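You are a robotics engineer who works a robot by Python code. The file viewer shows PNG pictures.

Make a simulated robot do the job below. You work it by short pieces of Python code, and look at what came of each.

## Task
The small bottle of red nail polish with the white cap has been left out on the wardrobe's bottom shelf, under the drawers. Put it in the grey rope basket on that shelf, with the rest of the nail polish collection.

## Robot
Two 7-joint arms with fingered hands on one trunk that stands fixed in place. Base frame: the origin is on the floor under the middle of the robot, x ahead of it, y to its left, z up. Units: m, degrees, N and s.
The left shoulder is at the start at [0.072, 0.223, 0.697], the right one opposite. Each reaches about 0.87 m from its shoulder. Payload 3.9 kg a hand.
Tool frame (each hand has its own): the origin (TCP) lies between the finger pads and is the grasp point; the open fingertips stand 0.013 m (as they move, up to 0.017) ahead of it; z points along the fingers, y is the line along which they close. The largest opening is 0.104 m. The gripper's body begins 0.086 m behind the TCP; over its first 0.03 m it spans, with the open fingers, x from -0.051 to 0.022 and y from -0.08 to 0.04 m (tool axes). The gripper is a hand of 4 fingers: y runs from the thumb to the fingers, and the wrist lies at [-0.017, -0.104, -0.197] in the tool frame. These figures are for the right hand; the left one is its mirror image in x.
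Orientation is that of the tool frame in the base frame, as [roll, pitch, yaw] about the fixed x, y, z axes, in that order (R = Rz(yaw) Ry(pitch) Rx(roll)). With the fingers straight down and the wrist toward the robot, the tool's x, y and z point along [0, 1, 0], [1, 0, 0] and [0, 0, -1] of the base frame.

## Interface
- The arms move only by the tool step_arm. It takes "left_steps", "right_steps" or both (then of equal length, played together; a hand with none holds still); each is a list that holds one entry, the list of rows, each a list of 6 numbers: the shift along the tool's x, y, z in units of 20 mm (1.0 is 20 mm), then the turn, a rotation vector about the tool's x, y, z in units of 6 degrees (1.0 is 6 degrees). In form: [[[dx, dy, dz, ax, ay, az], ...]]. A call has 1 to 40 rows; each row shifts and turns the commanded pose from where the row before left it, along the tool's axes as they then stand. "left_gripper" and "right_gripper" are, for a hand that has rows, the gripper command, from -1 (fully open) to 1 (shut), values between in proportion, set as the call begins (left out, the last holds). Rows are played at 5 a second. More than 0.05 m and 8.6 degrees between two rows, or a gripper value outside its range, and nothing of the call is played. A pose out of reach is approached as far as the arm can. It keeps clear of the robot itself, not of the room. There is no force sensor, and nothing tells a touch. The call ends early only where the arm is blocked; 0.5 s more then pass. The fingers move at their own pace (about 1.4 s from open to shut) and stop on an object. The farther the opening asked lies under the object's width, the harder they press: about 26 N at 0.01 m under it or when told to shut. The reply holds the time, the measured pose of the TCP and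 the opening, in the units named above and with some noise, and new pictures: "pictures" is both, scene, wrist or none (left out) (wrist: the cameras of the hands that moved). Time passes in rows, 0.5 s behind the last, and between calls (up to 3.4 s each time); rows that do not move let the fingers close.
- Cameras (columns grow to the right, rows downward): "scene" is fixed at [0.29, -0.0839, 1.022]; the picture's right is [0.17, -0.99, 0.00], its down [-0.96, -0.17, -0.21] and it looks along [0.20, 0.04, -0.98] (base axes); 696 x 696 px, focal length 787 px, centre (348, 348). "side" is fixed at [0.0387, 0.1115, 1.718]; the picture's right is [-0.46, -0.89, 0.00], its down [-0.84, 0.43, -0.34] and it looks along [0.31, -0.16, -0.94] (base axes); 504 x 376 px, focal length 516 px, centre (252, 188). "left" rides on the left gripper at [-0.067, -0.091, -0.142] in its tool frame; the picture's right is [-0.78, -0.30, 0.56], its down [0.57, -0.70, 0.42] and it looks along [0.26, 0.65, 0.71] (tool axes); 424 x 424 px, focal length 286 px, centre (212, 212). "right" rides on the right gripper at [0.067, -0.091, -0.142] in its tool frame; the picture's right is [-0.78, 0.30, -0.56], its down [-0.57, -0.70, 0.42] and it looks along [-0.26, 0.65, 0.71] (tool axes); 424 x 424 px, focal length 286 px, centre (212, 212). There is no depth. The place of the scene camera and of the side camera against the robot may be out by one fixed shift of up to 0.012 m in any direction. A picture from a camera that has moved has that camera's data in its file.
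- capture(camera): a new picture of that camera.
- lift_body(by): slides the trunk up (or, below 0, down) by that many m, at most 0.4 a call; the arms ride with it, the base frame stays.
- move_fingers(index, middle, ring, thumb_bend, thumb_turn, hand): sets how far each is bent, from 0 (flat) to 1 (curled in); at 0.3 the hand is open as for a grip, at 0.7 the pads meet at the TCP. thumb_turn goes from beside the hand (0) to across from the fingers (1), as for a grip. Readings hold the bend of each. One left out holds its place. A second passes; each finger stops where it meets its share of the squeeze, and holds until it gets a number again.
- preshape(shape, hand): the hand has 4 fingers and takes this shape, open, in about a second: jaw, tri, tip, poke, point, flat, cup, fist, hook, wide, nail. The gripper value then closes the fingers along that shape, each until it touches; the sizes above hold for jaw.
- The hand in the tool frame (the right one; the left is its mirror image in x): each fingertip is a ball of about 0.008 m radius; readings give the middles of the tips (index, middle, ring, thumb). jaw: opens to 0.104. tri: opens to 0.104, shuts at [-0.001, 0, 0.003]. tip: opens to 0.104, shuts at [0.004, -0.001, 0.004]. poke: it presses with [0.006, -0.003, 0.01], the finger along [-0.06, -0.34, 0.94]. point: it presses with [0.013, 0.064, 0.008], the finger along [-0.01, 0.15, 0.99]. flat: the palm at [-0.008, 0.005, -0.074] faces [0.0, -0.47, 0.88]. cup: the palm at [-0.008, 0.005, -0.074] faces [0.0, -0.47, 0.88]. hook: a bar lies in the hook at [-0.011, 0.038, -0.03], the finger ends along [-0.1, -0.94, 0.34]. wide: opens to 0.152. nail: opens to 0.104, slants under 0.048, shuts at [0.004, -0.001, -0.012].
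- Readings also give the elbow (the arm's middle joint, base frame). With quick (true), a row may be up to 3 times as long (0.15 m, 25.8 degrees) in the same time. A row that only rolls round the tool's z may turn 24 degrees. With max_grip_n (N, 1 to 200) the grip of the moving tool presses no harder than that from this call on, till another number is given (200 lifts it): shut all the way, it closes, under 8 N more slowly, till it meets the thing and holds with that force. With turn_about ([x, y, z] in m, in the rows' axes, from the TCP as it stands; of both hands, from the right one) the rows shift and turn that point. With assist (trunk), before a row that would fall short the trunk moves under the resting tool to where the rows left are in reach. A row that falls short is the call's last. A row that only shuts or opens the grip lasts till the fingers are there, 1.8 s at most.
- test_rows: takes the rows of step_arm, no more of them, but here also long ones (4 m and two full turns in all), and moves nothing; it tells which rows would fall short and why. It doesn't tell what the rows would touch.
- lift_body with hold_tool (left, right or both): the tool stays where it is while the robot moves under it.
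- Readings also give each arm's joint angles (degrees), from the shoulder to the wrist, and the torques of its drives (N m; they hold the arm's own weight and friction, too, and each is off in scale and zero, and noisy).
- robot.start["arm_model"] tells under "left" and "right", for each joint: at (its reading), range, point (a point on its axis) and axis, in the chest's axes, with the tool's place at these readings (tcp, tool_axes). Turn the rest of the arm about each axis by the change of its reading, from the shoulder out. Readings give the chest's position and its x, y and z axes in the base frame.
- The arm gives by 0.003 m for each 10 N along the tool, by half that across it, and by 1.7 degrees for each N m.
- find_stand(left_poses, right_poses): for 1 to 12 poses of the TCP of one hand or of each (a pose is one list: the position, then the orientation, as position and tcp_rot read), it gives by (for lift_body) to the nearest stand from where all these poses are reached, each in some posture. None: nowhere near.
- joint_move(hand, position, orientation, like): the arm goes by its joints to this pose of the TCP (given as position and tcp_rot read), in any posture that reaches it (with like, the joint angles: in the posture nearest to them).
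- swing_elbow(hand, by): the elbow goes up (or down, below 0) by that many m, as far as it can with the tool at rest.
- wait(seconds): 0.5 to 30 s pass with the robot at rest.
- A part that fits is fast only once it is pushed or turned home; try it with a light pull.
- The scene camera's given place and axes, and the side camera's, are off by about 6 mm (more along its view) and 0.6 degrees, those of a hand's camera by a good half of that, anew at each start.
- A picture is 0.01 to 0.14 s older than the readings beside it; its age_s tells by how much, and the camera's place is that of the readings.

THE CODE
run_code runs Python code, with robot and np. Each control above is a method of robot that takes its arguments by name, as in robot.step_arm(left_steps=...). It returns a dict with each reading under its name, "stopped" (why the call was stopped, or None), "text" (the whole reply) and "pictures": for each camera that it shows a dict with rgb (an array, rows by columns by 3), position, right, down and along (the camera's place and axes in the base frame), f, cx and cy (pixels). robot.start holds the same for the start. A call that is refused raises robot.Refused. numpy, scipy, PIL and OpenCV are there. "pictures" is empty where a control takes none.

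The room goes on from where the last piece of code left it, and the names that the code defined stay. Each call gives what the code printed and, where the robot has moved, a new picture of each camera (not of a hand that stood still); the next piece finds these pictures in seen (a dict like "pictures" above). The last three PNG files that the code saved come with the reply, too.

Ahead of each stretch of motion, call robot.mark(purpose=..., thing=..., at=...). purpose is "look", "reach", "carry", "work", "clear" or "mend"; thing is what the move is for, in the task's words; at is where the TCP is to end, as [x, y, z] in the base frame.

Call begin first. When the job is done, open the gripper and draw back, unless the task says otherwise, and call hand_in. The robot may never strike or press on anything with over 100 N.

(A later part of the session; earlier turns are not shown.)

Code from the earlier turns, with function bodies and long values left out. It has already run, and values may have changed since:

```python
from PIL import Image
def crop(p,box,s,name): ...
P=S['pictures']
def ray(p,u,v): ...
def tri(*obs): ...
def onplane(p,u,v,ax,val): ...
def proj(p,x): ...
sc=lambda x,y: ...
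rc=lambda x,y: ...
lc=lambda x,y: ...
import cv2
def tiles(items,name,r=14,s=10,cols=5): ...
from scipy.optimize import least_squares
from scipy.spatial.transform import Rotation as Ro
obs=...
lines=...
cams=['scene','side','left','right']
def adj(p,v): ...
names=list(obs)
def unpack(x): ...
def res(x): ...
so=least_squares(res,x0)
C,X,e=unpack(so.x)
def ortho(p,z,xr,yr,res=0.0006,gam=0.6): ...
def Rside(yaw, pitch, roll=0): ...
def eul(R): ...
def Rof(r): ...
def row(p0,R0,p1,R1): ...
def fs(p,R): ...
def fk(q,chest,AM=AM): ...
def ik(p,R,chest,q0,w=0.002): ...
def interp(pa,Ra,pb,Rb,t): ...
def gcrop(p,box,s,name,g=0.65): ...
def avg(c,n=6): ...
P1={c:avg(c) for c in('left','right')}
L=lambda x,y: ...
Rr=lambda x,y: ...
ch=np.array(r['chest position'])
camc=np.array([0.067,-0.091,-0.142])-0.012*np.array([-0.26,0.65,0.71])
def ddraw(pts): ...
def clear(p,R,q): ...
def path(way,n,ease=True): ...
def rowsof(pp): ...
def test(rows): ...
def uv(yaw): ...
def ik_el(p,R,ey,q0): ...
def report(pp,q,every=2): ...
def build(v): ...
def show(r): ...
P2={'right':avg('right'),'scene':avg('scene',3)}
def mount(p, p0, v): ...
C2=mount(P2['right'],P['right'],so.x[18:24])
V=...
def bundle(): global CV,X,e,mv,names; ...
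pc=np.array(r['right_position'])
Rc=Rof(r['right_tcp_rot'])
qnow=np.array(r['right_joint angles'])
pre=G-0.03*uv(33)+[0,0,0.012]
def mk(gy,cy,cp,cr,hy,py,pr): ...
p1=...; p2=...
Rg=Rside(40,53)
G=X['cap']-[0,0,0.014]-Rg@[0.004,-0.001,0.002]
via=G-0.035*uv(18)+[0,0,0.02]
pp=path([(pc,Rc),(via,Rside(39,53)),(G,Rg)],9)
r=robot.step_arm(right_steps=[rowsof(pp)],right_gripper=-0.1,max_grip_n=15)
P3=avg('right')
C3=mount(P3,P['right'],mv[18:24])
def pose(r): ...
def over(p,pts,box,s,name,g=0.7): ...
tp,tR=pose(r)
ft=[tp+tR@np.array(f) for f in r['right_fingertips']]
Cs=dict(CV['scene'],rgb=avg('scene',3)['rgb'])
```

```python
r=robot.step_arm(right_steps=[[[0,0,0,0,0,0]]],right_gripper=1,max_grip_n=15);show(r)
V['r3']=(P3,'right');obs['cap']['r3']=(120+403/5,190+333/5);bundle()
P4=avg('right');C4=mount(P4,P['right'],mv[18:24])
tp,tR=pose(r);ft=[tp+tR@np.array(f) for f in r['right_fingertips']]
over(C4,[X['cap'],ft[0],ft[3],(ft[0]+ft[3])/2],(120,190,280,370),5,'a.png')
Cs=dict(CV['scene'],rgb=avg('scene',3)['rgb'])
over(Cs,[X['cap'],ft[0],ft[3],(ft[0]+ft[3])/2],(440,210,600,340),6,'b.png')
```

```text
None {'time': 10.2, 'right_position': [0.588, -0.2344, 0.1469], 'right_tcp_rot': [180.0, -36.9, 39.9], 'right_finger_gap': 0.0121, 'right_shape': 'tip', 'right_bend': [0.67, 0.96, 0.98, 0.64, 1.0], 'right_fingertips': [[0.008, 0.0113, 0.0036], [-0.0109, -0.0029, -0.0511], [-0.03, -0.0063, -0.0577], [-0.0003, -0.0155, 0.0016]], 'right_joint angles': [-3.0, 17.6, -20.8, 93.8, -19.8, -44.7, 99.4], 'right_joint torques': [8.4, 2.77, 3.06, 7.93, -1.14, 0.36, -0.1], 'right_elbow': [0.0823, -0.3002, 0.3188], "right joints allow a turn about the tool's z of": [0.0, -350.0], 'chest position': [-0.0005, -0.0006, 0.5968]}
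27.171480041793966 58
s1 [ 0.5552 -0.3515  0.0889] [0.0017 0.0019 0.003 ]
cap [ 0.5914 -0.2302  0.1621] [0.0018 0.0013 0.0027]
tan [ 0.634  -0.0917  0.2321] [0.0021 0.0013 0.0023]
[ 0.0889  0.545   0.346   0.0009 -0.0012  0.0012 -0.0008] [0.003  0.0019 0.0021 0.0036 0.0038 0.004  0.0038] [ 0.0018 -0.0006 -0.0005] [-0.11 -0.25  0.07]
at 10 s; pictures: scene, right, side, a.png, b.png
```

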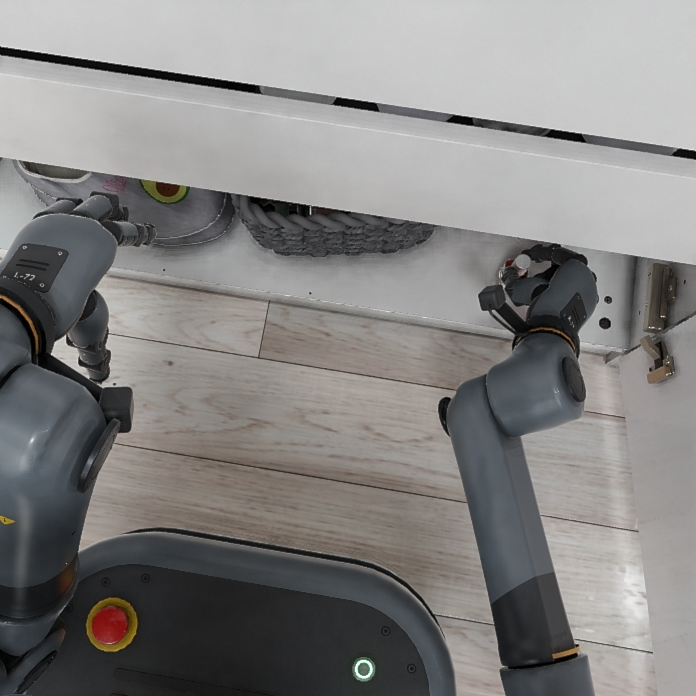

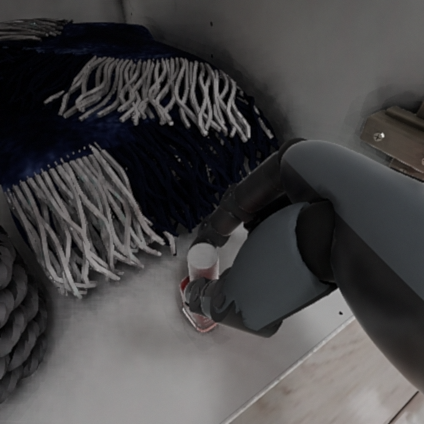

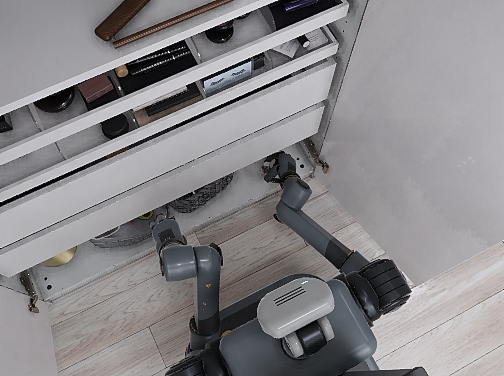

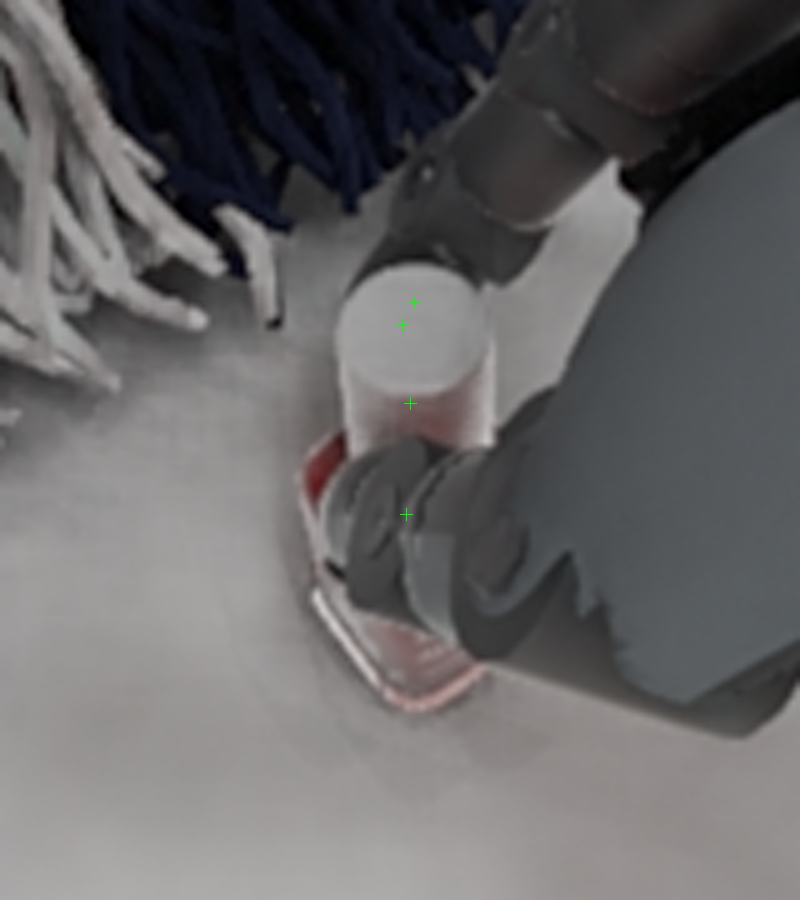

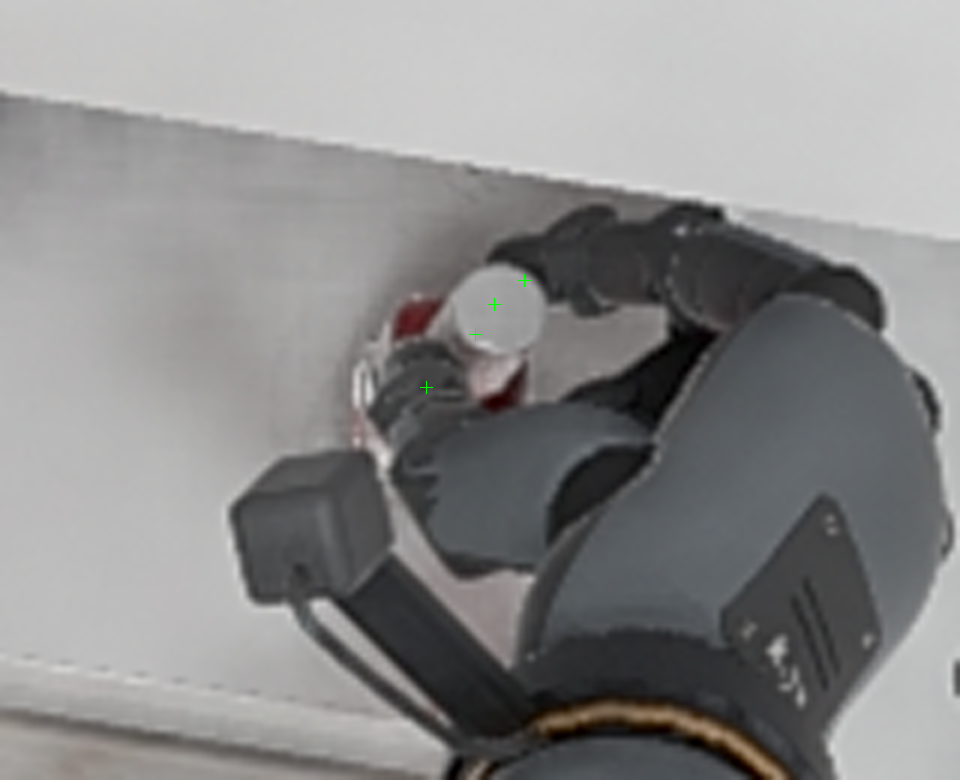

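```python
pc,Rc=pose(r);qnow=np.array(r['right_joint angles'])
def seg(a,b,ra,rb,n=4):return [np.r_[np.array(a)+(np.array(b)-np.array(a))*t,ra+(rb-ra)*t] for t in np.linspace(0,1,n)]
def handm(iy=0.0113,ty=-0.0155):
    H=[]
    d=iy-0.0113;dt=ty+0.0155
    H+=seg([0.008,iy,0.004],[0.01,0.032+d*0.8,-0.008],0.008,0.011,3)+seg([0.01,0.032+d*0.8,-0.008],[0.012,0.046+d*0.5,-0.032],0.011,0.012,3)+seg([0.012,0.046+d*0.5,-0.032],[0.012,0.035,-0.078],0.012,0.014)
    for x,xt in((-0.011,-0.011),(-0.035,-0.03)):
        H+=seg([x,0.035,-0.078],[x,0.028,-0.028],0.014,0.012)+seg([x,0.028,-0.028],[xt,0.002,-0.028],0.012,0.011,3)+seg([xt,0.002,-0.028],[xt,-0.005,-0.054],0.011,0.008,3)
    H+=seg([0,ty,0.002],[0,-0.034+dt*0.8,-0.018],0.009,0.012,3)+seg([0,-0.034+dt*0.8,-0.018],[0,-0.042+dt*0.5,-0.05],0.012,0.016,3)+seg([0,-0.042+dt*0.5,-0.05],[0,-0.035,-0.1],0.016,0.022)
    for x in(-0.031,-0.013,0.004):H+=seg([x,0.02,-0.088],[x,-0.04,-0.125],0.02,0.02)
    H+=seg([-0.017,-0.055,-0.132],[-0.017,-0.104,-0.197],0.036,0.048)
    H+=[np.r_[camc,0.024]]+seg(camc,[0.015,-0.085,-0.165],0.014,0.014)
    return np.array(H)
H=handm()
Rb=Ro.from_euler('z',-1,degrees=True).as_matrix()
Bw=[np.r_[X['cap']+Rb@[a,b,z],0.004] for a in(-0.0105,0.0105) for b in(-0.0105,0.0105) for z in(-0.070,-0.053,-0.036)]+[np.r_[X['cap']+[0,0,z],0.0085] for z in(-0.005,-0.015,-0.025)]
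Bt=np.array([np.r_[Rc.T@(b[:3]-pc),b[3]] for b in Bw]);bot_t=Rc.T@(X['cap']+[0,0,-0.074]-pc);top_t=Rc.T@(X['cap']-pc)
rim=[(0.72,0.115),(0.65,0.108),(0.60,0.095),(0.578,0.06),(0.582,0.02),(0.592,-0.03),(0.603,-0.08),(0.62,-0.115),(0.66,-0.125),(0.72,-0.115)]
O={'rim':np.array(sum([seg([*a,z],[*b,z],0.013,0.013,6) for a,b in zip(rim[:-1],rim[1:]) for z in(0.197,0.18,0.16,0.14,0.12,0.1)],[])),
'tan':np.array(seg([0.634,-0.092,0.221],[0.64,-0.085,0.17],0.021,0.021)),
'green':np.array(seg([0.615,0.06,0.19],[0.685,0.012,0.17],0.022,0.022,8))}
def dd(pts):
    dx=0.542-pts[:,0];dz=0.346-pts[:,2]
    return np.where((dx>0)&(dz>0),np.hypot(dx,dz),np.maximum(dx,dz))
def cl2(p,R,H=H,bottle=True):
    h=p+H[:,:3]@R.T;b=p+Bt[:,:3]@R.T;o={'drawer':(dd(h)-H[:,3]).min()}
    for k,s in O.items():
        o['h_'+k]=(np.linalg.norm(h[:,None]-s[None,:,:3],axis=2)-H[:,3:4]-s[None,:,3]).min()
        if bottle:o['b_'+k]=(np.linalg.norm(b[:,None]-s[None,:,:3],axis=2)-Bt[:,3:4]-s[None,:,3]).min()
    return {k:int(round(v*1000)) for k,v in o.items()}
for p in([0.60,-0.03,0.275],[0.675,-0.028,0.228]):
  print(p)
  for yaw in(10,25,40):
    for pit,ro in([(10,-15),(20,-15),(10,-35),(20,-35)] if p[0]<0.62 else [(25,-20),(25,-35),(33,-35),(33,-50)]):
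        R=Rside(yaw,pit,ro)
        qa=ik_el(np.array(p),R,-0.25,np.array([5,8,-40,80,-80,-50,150.]));qb=ik_el(np.array(p),R,-0.25,np.array([5,8,-40,80,80,50,-20.]))
        print(yaw,pit,ro,qa[4:].round(0),qb[4:].round(0),cl2(np.array(p),R),(p+R@bot_t).round(3))
```

```text
[0.6, -0.03, 0.275]
10 10 -15 [-80. -73. 172.] [110.  81. -23.] {'drawer': 24, 'h_rim': 36, 'b_rim': 33, 'h_tan': 38, 'b_tan': 31, 'h_green': 74, 'b_green': 50} [ 0.645 -0.029  0.236]
10 20 -15 [-60. -83. 166.] [119.  80. -36.] {'drawer': 11, 'h_rim': 43, 'b_rim': 24, 'h_tan': 43, 'b_tan': 26, 'h_green': 77, 'b_green': 48} [ 0.637 -0.031  0.229]
10 10 -35 [-86. -76. 170.] [ 95.  73. -32.] {'drawer': 15, 'h_rim': 38, 'b_rim': 38, 'h_tan': 41, 'b_tan': 22, 'h_green': 70, 'b_green': 57} [ 0.647 -0.039  0.241]
10 20 -35 [-80. -71. 156.] [104.  68. -47.] {'drawer': 2, 'h_rim': 43, 'b_rim': 29, 'h_tan': 45, 'b_tan': 20, 'h_green': 74, 'b_green': 55} [ 0.641 -0.04   0.233]
25 10 -15 [-87. -50. 172.] [104.  50. -28.] {'drawer': 23, 'h_rim': 34, 'b_rim': 35, 'h_tan': 27, 'b_tan': 41, 'h_green': 80, 'b_green': 45} [ 0.643 -0.018  0.236]
25 20 -15 [-76. -53. 159.] [119.  51. -47.] {'drawer': 11, 'h_rim': 41, 'b_rim': 26, 'h_tan': 32, 'b_tan': 37, 'h_green': 82, 'b_green': 44} [ 0.636 -0.021  0.229]
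25 10 -35 [-98. -53. 172.] [ 84.  45. -27.] {'drawer': 14, 'h_rim': 39, 'b_rim': 41, 'h_tan': 31, 'b_tan': 32, 'h_green': 77, 'b_green': 50} [ 0.648 -0.026  0.241]
25 20 -35 [-100.  -40.  161.] [103.  39. -51.] {'drawer': 2, 'h_rim': 44, 'b_rim': 33, 'h_tan': 35, 'b_tan': 27, 'h_green': 80, 'b_green': 50} [ 0.642 -0.029  0.233]
40 10 -15 [-91. -26. 172.] [113.  22. -37.] {'drawer': 23, 'h_rim': 32, 'b_rim': 35, 'h_tan': 17, 'b_tan': 48, 'h_green': 84, 'b_green': 42} [ 0.638 -0.007  0.236]
40 20 -15 [-80. -26. 156.] [142.  25. -70.] {'drawer': 11, 'h_rim': 38, 'b_rim': 26, 'h_tan': 22, 'b_tan': 44, 'h_green': 84, 'b_green': 42} [ 0.633 -0.012  0.229]
40 10 -35 [-97. -36. 172.] [ 70.  22. -11.] {'drawer': 14, 'h_rim': 37, 'b_rim': 40, 'h_tan': 23, 'b_tan': 42, 'h_green': 81, 'b_green': 45} [ 0.645 -0.014  0.241]
40 20 -35 [-109.  -20.  172.] [124.  11. -69.] {'drawer': 2, 'h_rim': 43, 'b_rim': 32, 'h_tan': 27, 'b_tan': 36, 'h_green': 82, 'b_green': 46} [ 0.64  -0.018  0.233]
[0.675, -0.028, 0.228]
10 25 -20 [-45. -78. 172.] [146.  85. -20.] {'drawer': 3, 'h_rim': 12, 'b_rim': 55, 'h_tan': -17, 'b_tan': 44, 'h_green': 23, 'b_green': 10} [ 0.709 -0.032  0.18 ]
10 25 -35 [-38. -81. 172.] [125.  75. -36.] {'drawer': 34, 'h_rim': 10, 'b_rim': 50, 'h_tan': -14, 'b_tan': 42, 'h_green': 21, 'b_green': 16} [ 0.712 -0.039  0.183]
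10 33 -35 [-45. -74. 156.] [129.  71. -49.] {'drawer': 13, 'h_rim': 18, 'b_rim': 50, 'h_tan': -8, 'b_tan': 39, 'h_green': 24, 'b_green': 15} [ 0.705 -0.04   0.179]
10 33 -50 [-67. -61. 145.] [117.  58. -61.] {'drawer': 33, 'h_rim': 10, 'b_rim': 46, 'h_tan': 2, 'b_tan': 40, 'h_green': 25, 'b_green': 21} [ 0.709 -0.045  0.183]
25 25 -20 [-68. -52. 166.] [123.  50. -42.] {'drawer': 14, 'h_rim': 14, 'b_rim': 65, 'h_tan': -21, 'b_tan': 46, 'h_green': 29, 'b_green': 3} [ 0.709 -0.023  0.18 ]
25 25 -35 [-88. -44. 166.] [110.  42. -46.] {'drawer': 44, 'h_rim': 7, 'b_rim': 59, 'h_tan': -9, 'b_tan': 45, 'h_green': 28, 'b_green': 11} [ 0.713 -0.029  0.183]
25 33 -35 [-73. -43. 148.] [125.  41. -65.] {'drawer': 24, 'h_rim': 14, 'b_rim': 58, 'h_tan': -3, 'b_tan': 43, 'h_green': 29, 'b_green': 11} [ 0.707 -0.032  0.179]
25 33 -50 [-96. -30. 150.] [117.  29. -72.] {'drawer': 33, 'h_rim': 7, 'b_rim': 51, 'h_tan': -1, 'b_tan': 43, 'h_green': 29, 'b_green': 17} [ 0.713 -0.036  0.183]
40 25 -20 [-88. -23. 168.] [136.  22. -65.] {'drawer': 20, 'h_rim': 14, 'b_rim': 68, 'h_tan': -11, 'b_tan': 48, 'h_green': 31, 'b_green': -4} [ 0.706 -0.014  0.18 ]
40 25 -35 [-100.  -23.  172.] [117.  13. -58.] {'drawer': 44, 'h_rim': 5, 'b_rim': 66, 'h_tan': -13, 'b_tan': 48, 'h_green': 30, 'b_green': 4} [ 0.712 -0.019  0.183]
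40 33 -35 [-94. -14. 155.] [ 156.   14. -102.] {'drawer': 30, 'h_rim': 13, 'b_rim': 63, 'h_tan': -8, 'b_tan': 46, 'h_green': 31, 'b_green': 5} [ 0.707 -0.023  0.179]
40 33 -50 [-115.  -13.  172.] [ 164.    2. -117.] {'drawer': 33, 'h_rim': 6, 'b_rim': 59, 'h_tan': -6, 'b_tan': 47, 'h_green': 31, 'b_green': 13} [ 0.713 -0.026  0.183]
at 10 s; pictures: none, as the robot has not moved
```

```python
def mins(pp,**k):
    c=[cl2(p,R,**k) for p,R in pp];return {n:min(x[n] for x in c) for n in c[0]}
def carry(y1,y2,y3,p3,ro):
    return path([(pc,Rc),(pc+[-0.008,0.002,0.035],Rside(y1,46,ro*0.1)),([0.553,-0.19,0.238],Rside(y2,30,ro*0.5)),([0.548,-0.10,0.266],Rside(y3,p3,ro*0.9)),([0.585,-0.022,0.268],Rside(y3,p3,ro))],16)
for a in[(34,22,18,22,-15),(32,18,15,24,-15),(34,25,22,24,-15),(36,28,25,24,-10),(30,15,10,24,-15)]:
    pp=carry(*a)
    dn=path([pp[-1],([0.635,-0.017,0.255],Rside(a[2],26,-25)),([0.66,-0.017,0.225],Rside(a[2],32,-35))],8)
    print(a,mins(pp),mins(dn),test(rowsof(pp)+rowsof(dn)))
pp=carry(34,22,18,22,-15);report(pp+dn[1:],qnow)
```

```text
(34, 22, 18, 22, -15) {'drawer': 17, 'h_rim': 43, 'b_rim': 4, 'h_tan': 50, 'b_tan': 14, 'h_green': 75, 'b_green': 41} {'drawer': 15, 'h_rim': 7, 'b_rim': 9, 'h_tan': -8, 'b_tan': 37, 'h_green': 22, 'b_green': 0} right hand would fall short: row 9 (row 9: the arm would meet the robot's body; short by 0.011 m and 1.0 degrees; another posture of the arm reaches the last pose; with a
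(32, 18, 15, 24, -15) {'drawer': 15, 'h_rim': 45, 'b_rim': 3, 'h_tan': 53, 'b_tan': 15, 'h_green': 74, 'b_green': 42} {'drawer': 13, 'h_rim': 7, 'b_rim': 7, 'h_tan': -6, 'b_tan': 35, 'h_green': 20, 'b_green': 1} every row is in reach
(34, 25, 22, 24, -15) {'drawer': 14, 'h_rim': 43, 'b_rim': 4, 'h_tan': 47, 'b_tan': 15, 'h_green': 75, 'b_green': 41} {'drawer': 13, 'h_rim': 6, 'b_rim': 8, 'h_tan': -9, 'b_tan': 39, 'h_green': 22, 'b_green': -1} every row is in reach
(36, 28, 25, 24, -10) {'drawer': 16, 'h_rim': 40, 'b_rim': 3, 'h_tan': 46, 'b_tan': 18, 'h_green': 76, 'b_green': 39} {'drawer': 15, 'h_rim': 6, 'b_rim': 7, 'h_tan': -9, 'b_tan': 43, 'h_green': 23, 'b_green': -2} every row is in reach
(30, 15, 10, 24, -15) {'drawer': 17, 'h_rim': 45, 'b_rim': 3, 'h_tan': 57, 'b_tan': 14, 'h_green': 73, 'b_green': 44} {'drawer': 14, 'h_rim': 8, 'b_rim': 7, 'h_tan': -4, 'b_tan': 32, 'h_green': 18, 'b_green': 3} every row is in reach
0 [ 0.588 -0.234  0.147] [ -3.  18. -21.  94. -20. -45.  99.] 0.0 el [ 0.08 -0.3   0.32] {'hand': 0.086, 'cam': 0.031, 'neck': 0.082}
2 [ 0.583 -0.234  0.171] [ -6.  15. -19.  98. -24. -44. 103.] 0.0 el [ 0.06 -0.29  0.31] {'hand': 0.066, 'cam': 0.032, 'neck': 0.077}
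4 [ 0.572 -0.225  0.202] [-11.  10. -18. 102. -36. -40. 111.] 0.0 el [ 0.04 -0.26  0.31] {'hand': 0.043, 'cam': 0.053, 'neck': 0.073}
6 [ 0.556 -0.198  0.232] [-17.   2. -18. 103. -59. -34. 127.] 0.0 el [ 0.01 -0.22  0.31] {'hand': 0.045, 'cam': 0.087, 'neck': 0.077}
8 [ 0.545 -0.159  0.253] [-19.   1. -23. 101. -80. -35. 148.] 0.0 el [-0.   -0.21  0.31] {'hand': 0.042, 'cam': 0.111, 'neck': 0.083}
10 [ 0.545 -0.114  0.264] [-17.  -0. -27.  98. -89. -40. 155.] 0.0 el [ 0.01 -0.21  0.31] {'hand': 0.032, 'cam': 0.117, 'neck': 0.081}
12 [ 0.557 -0.075  0.268] [-13.  -3. -30.  93. -93. -44. 156.] 0.0 el [ 0.03 -0.19  0.31] {'hand': 0.025, 'cam': 0.108, 'neck': 0.071}
14 [ 0.572 -0.043  0.268] [ -9.  -7. -31.  87. -94. -46. 156.] 0.0 el [ 0.05 -0.17  0.31] {'hand': 0.02, 'cam': 0.092, 'neck': 0.059}
16 [ 0.585 -0.022  0.268] [ -5.  -9. -31.  82. -95. -48. 157.] 0.0 el [ 0.07 -0.16  0.31] {'hand': 0.011, 'cam': 0.08, 'neck': 0.05}
18 [ 0.605 -0.02   0.266] [  1. -15. -28.  74. -98. -55. 155.] 0.0 el [ 0.1  -0.14  0.32] {'hand': 0.006, 'cam': 0.048, 'neck': 0.038}
20 [ 0.631 -0.017  0.258] [  6. -13. -26.  68. -98. -54. 154.] 0.0 el [ 0.13 -0.14  0.32] {'hand': -0.006, 'cam': 0.026, 'neck': 0.036}
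22 [ 0.65  -0.017  0.24 ] [ 11. -12. -24.  62. -98. -52. 151.] 0.0 el [ 0.15 -0.15  0.33] {'hand': 0.0, 'cam': 0.018, 'neck': 0.048}
24 [ 0.66  -0.017  0.225] [ 13. -11. -24.  59. -98. -50. 149.] 0.0 el [ 0.16 -0.15  0.33] {'hand': 0.008, 'cam': 0.025, 'neck': 0.056}
at 10 s; pictures: scene, side
```

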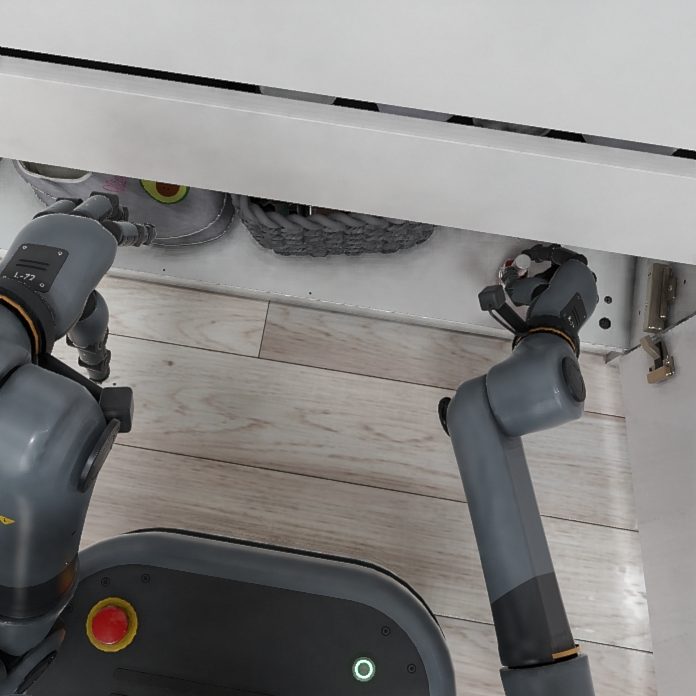

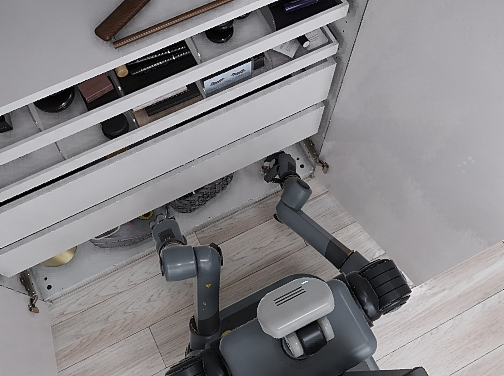

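```python
def carry(y1,y2,y3,p3,ro):
    return path([(pc,Rc),(pc+[-0.008,0.002,0.035],Rside(y1,47,ro*0.1)),([0.548,-0.195,0.245],Rside(y2,32,ro*0.5)),([0.538,-0.11,0.279],Rside(y3+2,p3+1,ro*0.9)),([0.558,-0.03,0.28],Rside(y3,p3,ro))],16)
good=[]
for a in[(32,18,14,24,-15),(30,15,10,24,-15),(32,18,14,26,-12),(30,15,10,26,-15),(34,22,18,26,-15)]:
    pp=carry(*a)
    dn=path([pp[-1],([0.60,-0.02,0.268],Rside(a[2],24,-20)),([0.638,-0.015,0.252],Rside(a[2],26,-28)),([0.66,-0.015,0.228],Rside(a[2],32,-38))],10)
    t=test(rowsof(pp)+rowsof(dn));m=mins(pp);print(a,m,mins(dn),t)
    if t.startswith('every') and min(m.values())>=12:good.append(a)
if good:
    pp=carry(*good[0]);print('go',good[0])
    robot.mark(purpose='carry',thing='red nail polish to the grey rope basket',at=[0.66,-0.015,0.228])
    r=robot.step_arm(right_steps=[rowsof(pp)]);show(r)
```

```text
(32, 18, 14, 24, -15) {'drawer': 15, 'h_rim': 64, 'b_rim': 18, 'h_tan': 76, 'b_tan': 30, 'h_green': 98, 'b_green': 65} {'drawer': 9, 'h_rim': 9, 'b_rim': 11, 'h_tan': -1, 'b_tan': 33, 'h_green': 21, 'b_green': 2} every row is in reach
(30, 15, 10, 24, -15) {'drawer': 16, 'h_rim': 63, 'b_rim': 18, 'h_tan': 76, 'b_tan': 30, 'h_green': 97, 'b_green': 66} {'drawer': 10, 'h_rim': 10, 'b_rim': 11, 'h_tan': -1, 'b_tan': 31, 'h_green': 19, 'b_green': 3} every row is in reach
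(32, 18, 14, 26, -12) {'drawer': 15, 'h_rim': 64, 'b_rim': 17, 'h_tan': 75, 'b_tan': 31, 'h_green': 98, 'b_green': 65} {'drawer': 9, 'h_rim': 9, 'b_rim': 10, 'h_tan': -1, 'b_tan': 33, 'h_green': 21, 'b_green': 2} every row is in reach
(30, 15, 10, 26, -15) {'drawer': 14, 'h_rim': 63, 'b_rim': 17, 'h_tan': 76, 'b_tan': 30, 'h_green': 98, 'b_green': 67} {'drawer': 10, 'h_rim': 10, 'b_rim': 10, 'h_tan': -1, 'b_tan': 31, 'h_green': 19, 'b_green': 3} every row is in reach
(34, 22, 18, 26, -15) {'drawer': 13, 'h_rim': 64, 'b_rim': 17, 'h_tan': 75, 'b_tan': 31, 'h_green': 99, 'b_green': 65} {'drawer': 8, 'h_rim': 8, 'b_rim': 10, 'h_tan': -3, 'b_tan': 36, 'h_green': 22, 'b_green': 0} every row is in reach
go (32, 18, 14, 24, -15)
stopped in row 1 (right hand): the arm was blocked; the commanded pose is now the measured one {'time': 11.6, 'right_position': [0.5893, -0.2338, 0.1464], 'right_tcp_rot': [179.5, -37.0, 40.0], 'right_finger_gap': 0.0131, 'right_shape': 'tip', 'right_bend': [0.68, 1.0, 1.0, 0.64, 1.0], 'right_fingertips': [[0.008, 0.0113, 0.0036], [-0.011, -0.0018, -0.0572], [-0.0297, -0.0049, -0.0637], [-0.0003, -0.0155, 0.0016]], 'right_joint angles': [6.0, 40.8, -41.7, 95.1, -16.7, -48.3, 128.0], 'right_joint torques': [8.66, 4.28, 5.88, 6.09, -1.16, 0.26, -0.08], 'right_elbow': [0.1228, -0.3998, 0.37], "right joints allow a turn about the tool's z of": [160.0, -350.0], 'chest position': [-0.0005, -0.0006, 0.5962]}
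at 12 s; pictures: scene, side
```

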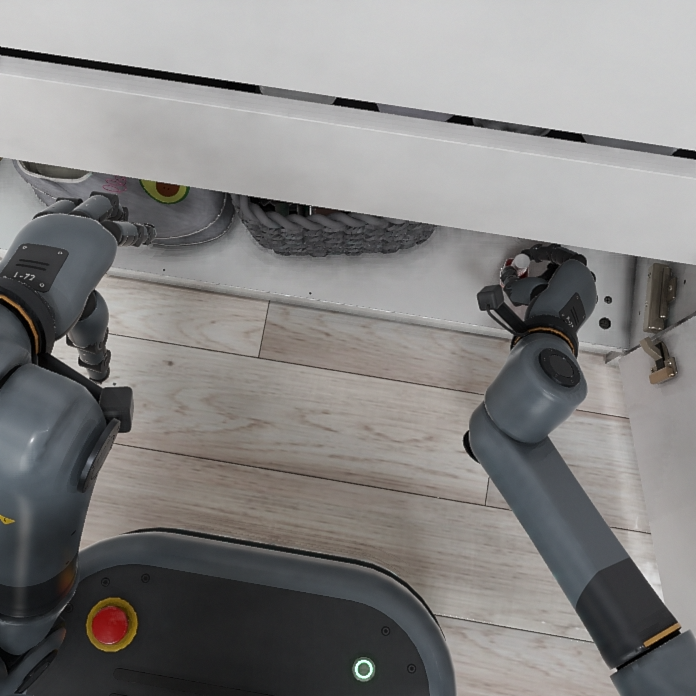

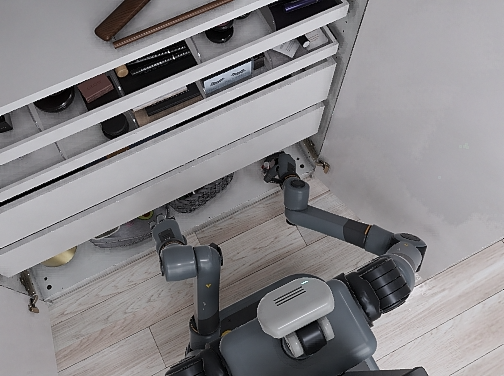

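```python
print(r['text'])
Ps=avg('side',4);Pc=avg('scene',4)
def big(p,box,s,g=1):
    im=np.array(p['rgb']).astype(np.uint8)[box[1]:box[3],box[0]:box[2]]
    return cv2.resize(im,None,fx=s,fy=s,interpolation=cv2.INTER_CUBIC)
Image.fromarray(np.vstack([big(P['side'],(284,130,504,330),4),big(Ps,(284,130,504,330),4)])).save('a.png')
Image.fromarray(np.hstack([big(P2['scene'],(576,300,696,696),3),big(Pc,(576,300,696,696),3)])).save('b.png')
```

```text
time: 11.6
left_position: [0.4173, 0.1306, 0.4044]
left_tcp_rot: [-180.0, 0.0, 89.9]
left_finger_gap: 0.1038
left_shape: jaw
left_bend: [0.3, 0.3, 0.3, 0.3, 0.98]
left_fingertips: [[-0.0127, 0.0593, 0.0036], [0.0114, 0.0595, 0.0039], [0.035, 0.0604, -0.0007], [-0.0003, -0.0608, 0.0006]]
left_joint angles: [6.5, -1.9, -28.7, 142.7, -18.5, -115.1, 18.0]
left_joint torques: [7.14, -3.43, -0.33, 4.58, -0.48, 0.74, 0.06]
left_elbow: [0.1294, 0.1993, 0.3137]
right_position: [0.5893, -0.2338, 0.1464]
right_tcp_rot: [179.5, -37.0, 40.0]
right_finger_gap: 0.0131
right_shape: tip
right_bend: [0.68, 1.0, 1.0, 0.64, 1.0]
right_fingertips: [[0.008, 0.0113, 0.0036], [-0.011, -0.0018, -0.0572], [-0.0297, -0.0049, -0.0637], [-0.0003, -0.0155, 0.0016]]
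right_joint angles: [6.0, 40.8, -41.7, 95.1, -16.7, -48.3, 128.0]
right_joint torques: [8.66, 4.28, 5.88, 6.09, -1.16, 0.26, -0.08]
right_elbow: [0.1228, -0.3998, 0.37]
right joints allow a turn about the tool's z of: [160.0, -350.0]
trunk travel left (down, up): [-0.05, 0.89]
chest position: [-0.0005, -0.0006, 0.5962]
chest axes: [[1.0, 0.0, -0.0001], [0.0, 1.0, 0.0001], [0.0001, -0.0001, 1.0]]
stopped in row 1 (right hand): the arm was blocked; the commanded pose is now the measured one
at 12 s; pictures: a.png, b.png
```

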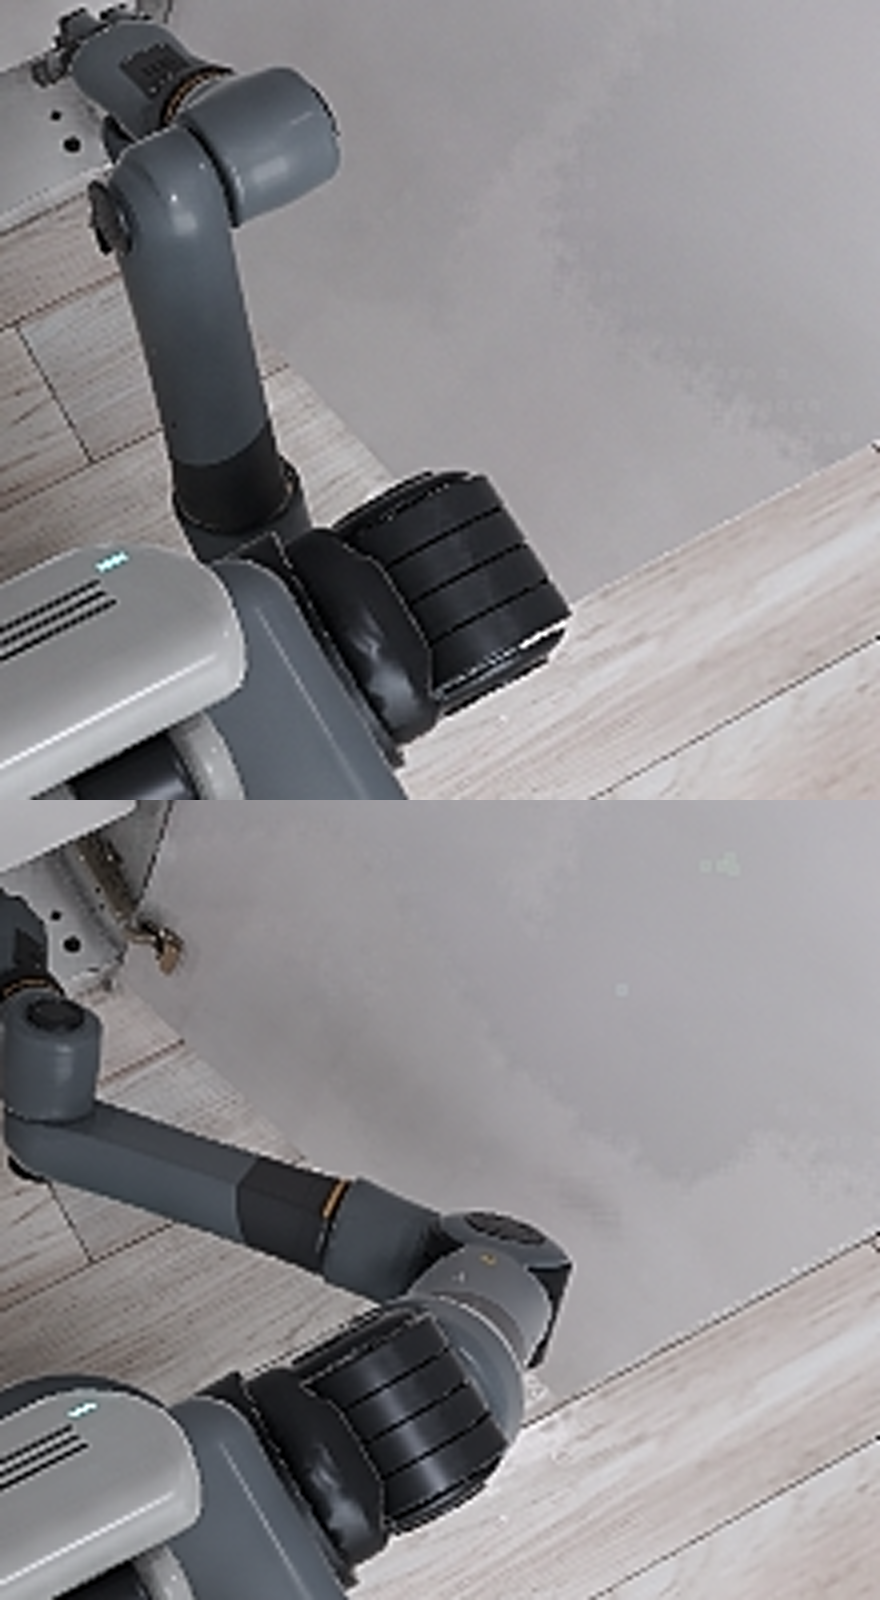

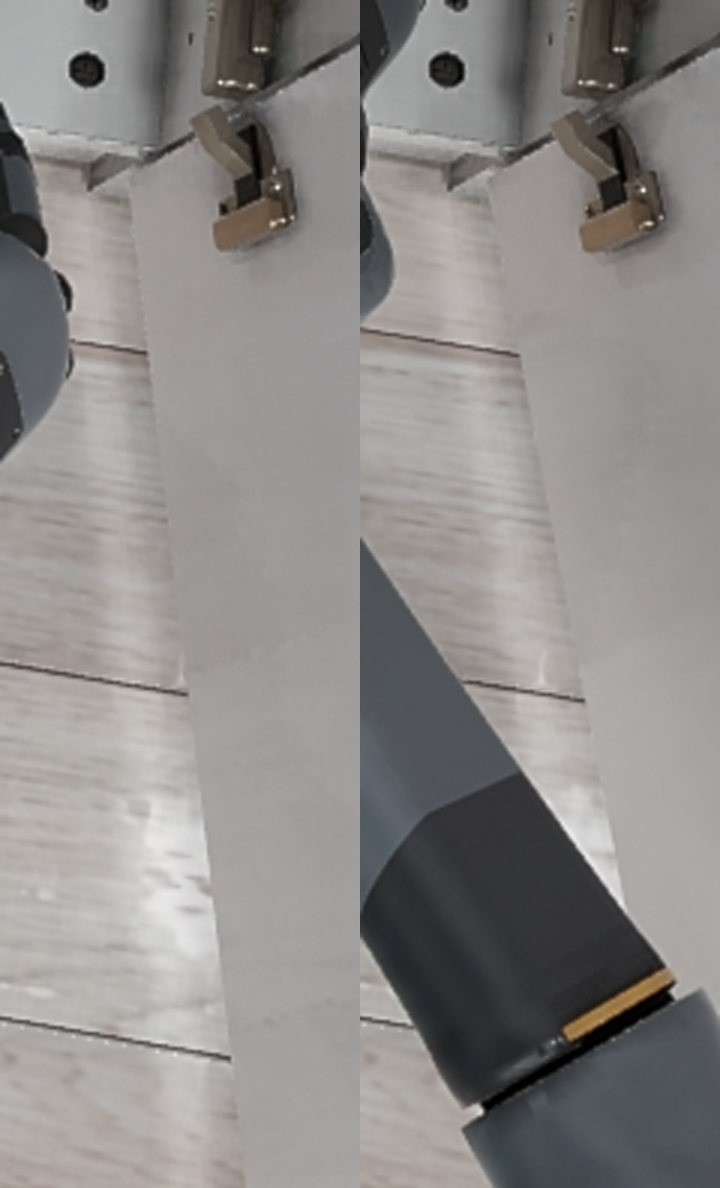

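```python
sc_=CV['scene']
a=[onplane(sc_,576+x/3,300+y/3,2,0.085) for x,y in[(131,182),(230,1058)]];b=[onplane(sc_,576+(x-360)/3,300+y/3,2,0.085) for x,y in[(491,182),(622,900)]]
ang=lambda s:np.degrees(np.arctan2(-(s[1]-s[0])[1],-(s[1]-s[0])[0]))
print(a,b,ang(a),ang(b))
Image.fromarray(big(Ps,(170,250,350,376),6)).save('a.png')
Image.fromarray(big(Pc,(0,480,500,696),2)).save('b.png')
pc,Rc=pose(r);qnow=np.array(r['right_joint angles'])
def rep(pp,q,every=2):
    for i,(p,R) in enumerate(pp):
        q,er=ik(p,R,ch,q)
        if i%every==0 or i==len(pp)-1:print(i,p.round(3),q.round(0),round(er,2),'el',fk(q,ch)[2][3].round(3))
    return q
pp=carry(32,18,14,24,-15);rep(pp,qnow)
print(robot.test_rows(right_steps=[rowsof(pp)])['text'])
```

```text
[array([ 0.5133, -0.3748,  0.085 ]), array([ 0.1867, -0.4448,  0.085 ])] [array([ 0.5133, -0.3748,  0.085 ]), array([ 0.2454, -0.4515,  0.085 ])] 12.097153186893312 15.976462767038038
0 [ 0.589 -0.234  0.146] [  6.  41. -42.  95. -17. -48. 128.] 0.0 el [ 0.123 -0.396  0.369]
2 [ 0.584 -0.233  0.17 ] [  3.  40. -39.  99. -21. -51. 133.] 0.0 el [ 0.109 -0.393  0.364]
4 [ 0.573 -0.226  0.202] [ -1.  37. -38. 104. -31. -56. 140.] 0.0 el [ 0.089 -0.382  0.354]
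6 [ 0.554 -0.206  0.235] [ -4.  33. -39. 106. -45. -61. 149.] 0.0 el [ 0.07  -0.365  0.343]
8 [ 0.54  -0.171  0.26 ] [ -5.  29. -43. 107. -56. -65. 155.] 0.0 el [ 0.067 -0.348  0.334]
10 [ 0.537 -0.128  0.276] [ -2.  25. -47. 105. -63. -68. 155.] 0.0 el [ 0.078 -0.327  0.325]
12 [ 0.542 -0.087  0.281] [  1.  20. -50. 100. -66. -71. 154.] 0.0 el [ 0.096 -0.3    0.317]
14 [ 0.551 -0.053  0.281] [  5.  14. -52.  95. -67. -74. 155.] 0.0 el [ 0.114 -0.27   0.313]
16 [ 0.558 -0.03   0.28 ] [  7.  10. -52.  90. -68. -75. 155.] 0.0 el [ 0.127 -0.249  0.313]
every row is in reach
right fingertips at the last pose, as now bent (base frame): [[0.567, -0.036, 0.288], [0.503, -0.045, 0.293], [0.489, -0.05, 0.279], [0.553, -0.015, 0.275]]
at 12 s; pictures: scene, side, a.png, b.png
```

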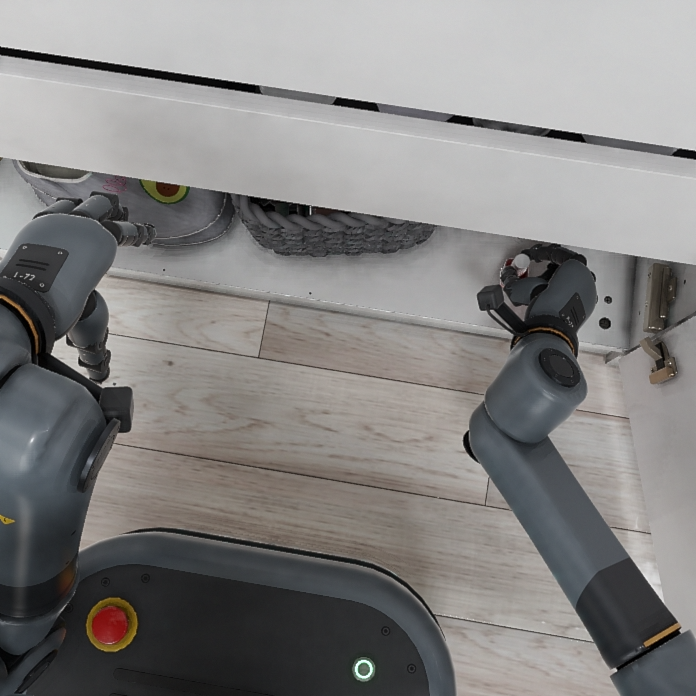

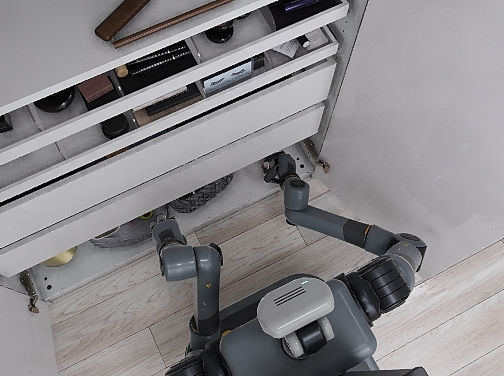

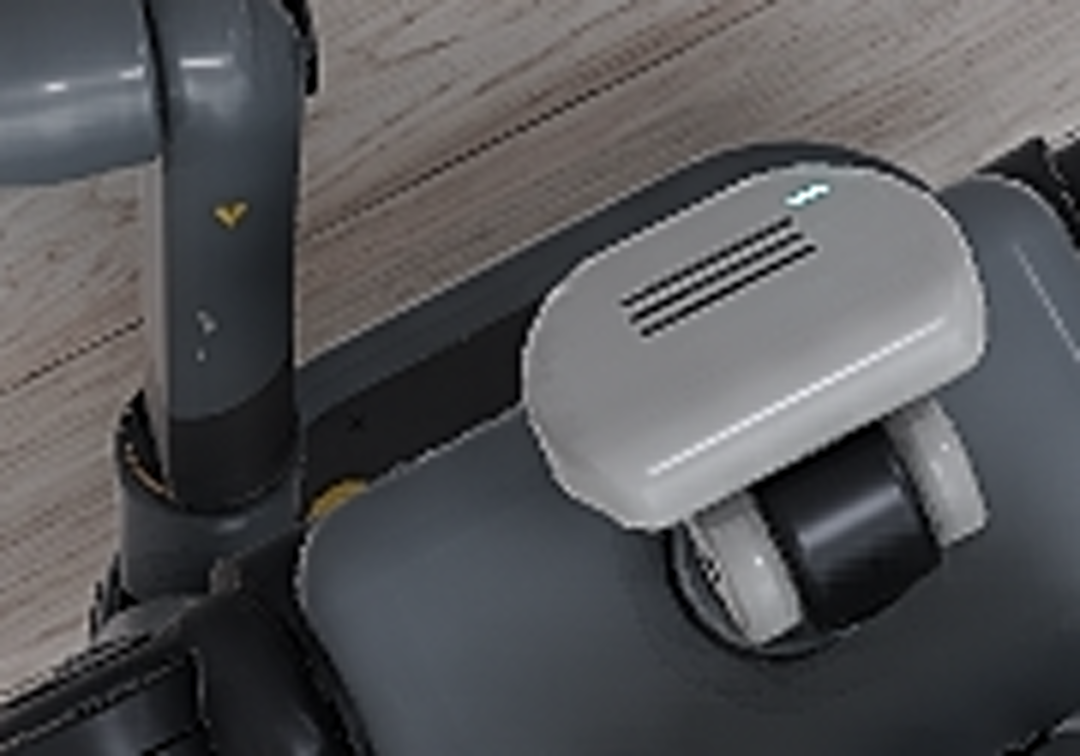

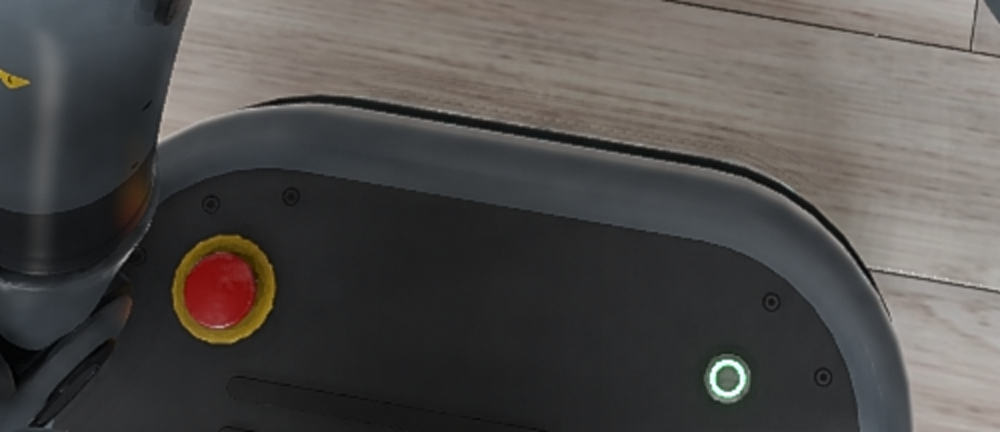

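```python
print('base top',tri((CV['scene'],145.5,578.5),(CV['side'],170+357/6,250+422/6)))
pp=path([(pc,Rc),(pc+[-0.008,0.003,0.035],Rside(32,47,-1.5)),([0.548,-0.195,0.245],Rside(18,32,-7.5)),([0.538,-0.12,0.277],Rside(16,25,-13)),([0.546,-0.065,0.281],Rside(14,24,-15))],14)
q=rep(pp,qnow,3);m=mins(pp);t=test(rowsof(pp));print(m,t)
assert t.startswith('every') and min(m.values())>=12 and fk(q,ch)[2][3][1]<-0.27
robot.mark(purpose='carry',thing='red nail polish to the grey rope basket',at=[0.66,-0.015,0.228])
r=robot.step_arm(right_steps=[rowsof(pp)],pictures='both');show(r)
```

```text
base top (array([0.1905, 0.0962, 0.2509]), [0.0003, 0.0003])
0 [ 0.589 -0.234  0.146] [  6.  41. -42.  95. -17. -48. 128.] 0.0 el [ 0.123 -0.396  0.369]
3 [ 0.579 -0.23   0.187] [  1.  38. -38. 101. -26. -54. 136.] 0.0 el [ 0.099 -0.388  0.359]
6 [ 0.552 -0.203  0.237] [ -4.  32. -39. 107. -46. -61. 150.] 0.0 el [ 0.069 -0.363  0.342]
9 [ 0.538 -0.146  0.271] [ -3.  27. -45. 106. -61. -67. 156.] 0.0 el [ 0.072 -0.337  0.329]
12 [ 0.542 -0.09   0.28 ] [  1.  20. -50. 100. -66. -72. 155.] 0.0 el [ 0.095 -0.299  0.317]
14 [ 0.546 -0.065  0.281] [  4.  16. -51.  96. -68. -74. 155.] 0.0 el [ 0.108 -0.278  0.314]
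{'drawer': 19, 'h_rim': 73, 'b_rim': 26, 'h_tan': 76, 'b_tan': 30, 'h_green': 127, 'b_green': 99} every row is in reach
None {'time': 15.3, 'right_position': [0.5456, -0.0637, 0.2811], 'right_tcp_rot': [150.8, -62.0, 46.4], 'right_finger_gap': 0.0, 'right_shape': 'tip', 'right_bend': [0.7, 0.93, 0.95, 0.7, 1.0], 'right_fingertips': [[0.0066, 0.002, 0.0038], [-0.0114, -0.0025, -0.0464], [-0.0293, -0.0074, -0.0547], [-0.0017, -0.0074, 0.0032]], 'right_joint angles': [15.4, 25.3, -63.7, 98.1, -54.8, -85.9, 161.4], 'right_joint torques': [9.01, -0.87, 4.62, 7.01, -1.25, -0.08, -0.05], 'right_elbow': [0.1622, -0.3189, 0.3365], "right joints allow a turn about the tool's z of": [60.0, 0.0], 'chest position': [-0.0008, 0.0005, 0.5951]}
at 15 s; pictures: scene, right, side
```

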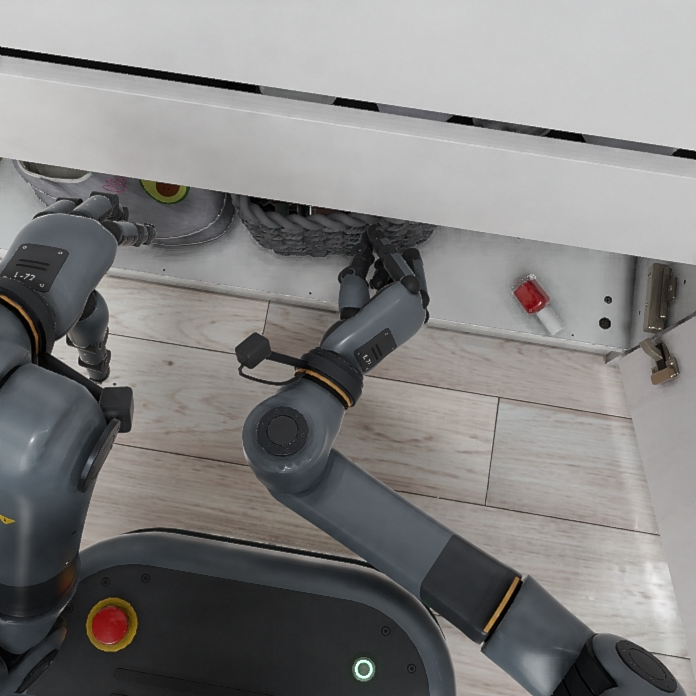

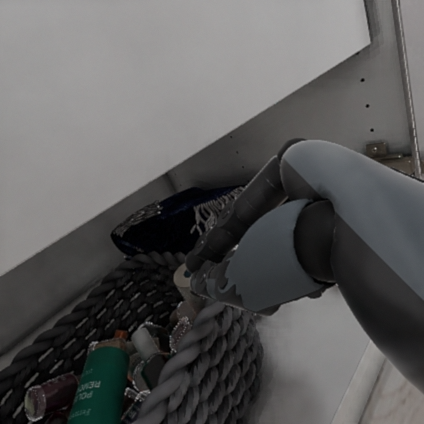

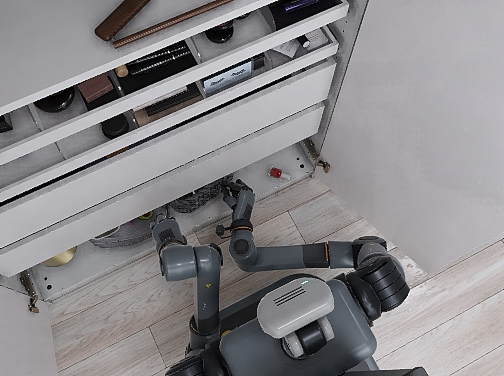

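```python
Ps2=avg('side',4);Pc2=avg('scene',6);P5=avg('right');C5=mount(P5,P['right'],mv[18:24])
Image.fromarray(np.hstack([big(P2['scene'],(576,300,696,696),3),big(Pc,(576,300,696,696),3),big(Pc2,(576,300,696,696),3)])).save('a.png')
Cs=dict(CV['scene'],rgb=Pc2['rgb'])
Image.fromarray(ortho(Cs,0.103,(0.49,0.63),(-0.33,-0.19),0.00015,1)).save('b.png')
gcrop(C5,(0,230,270,424),5,'c.png',0.5)
```

```text
at 18 s; pictures: a.png, b.png, c.png
```

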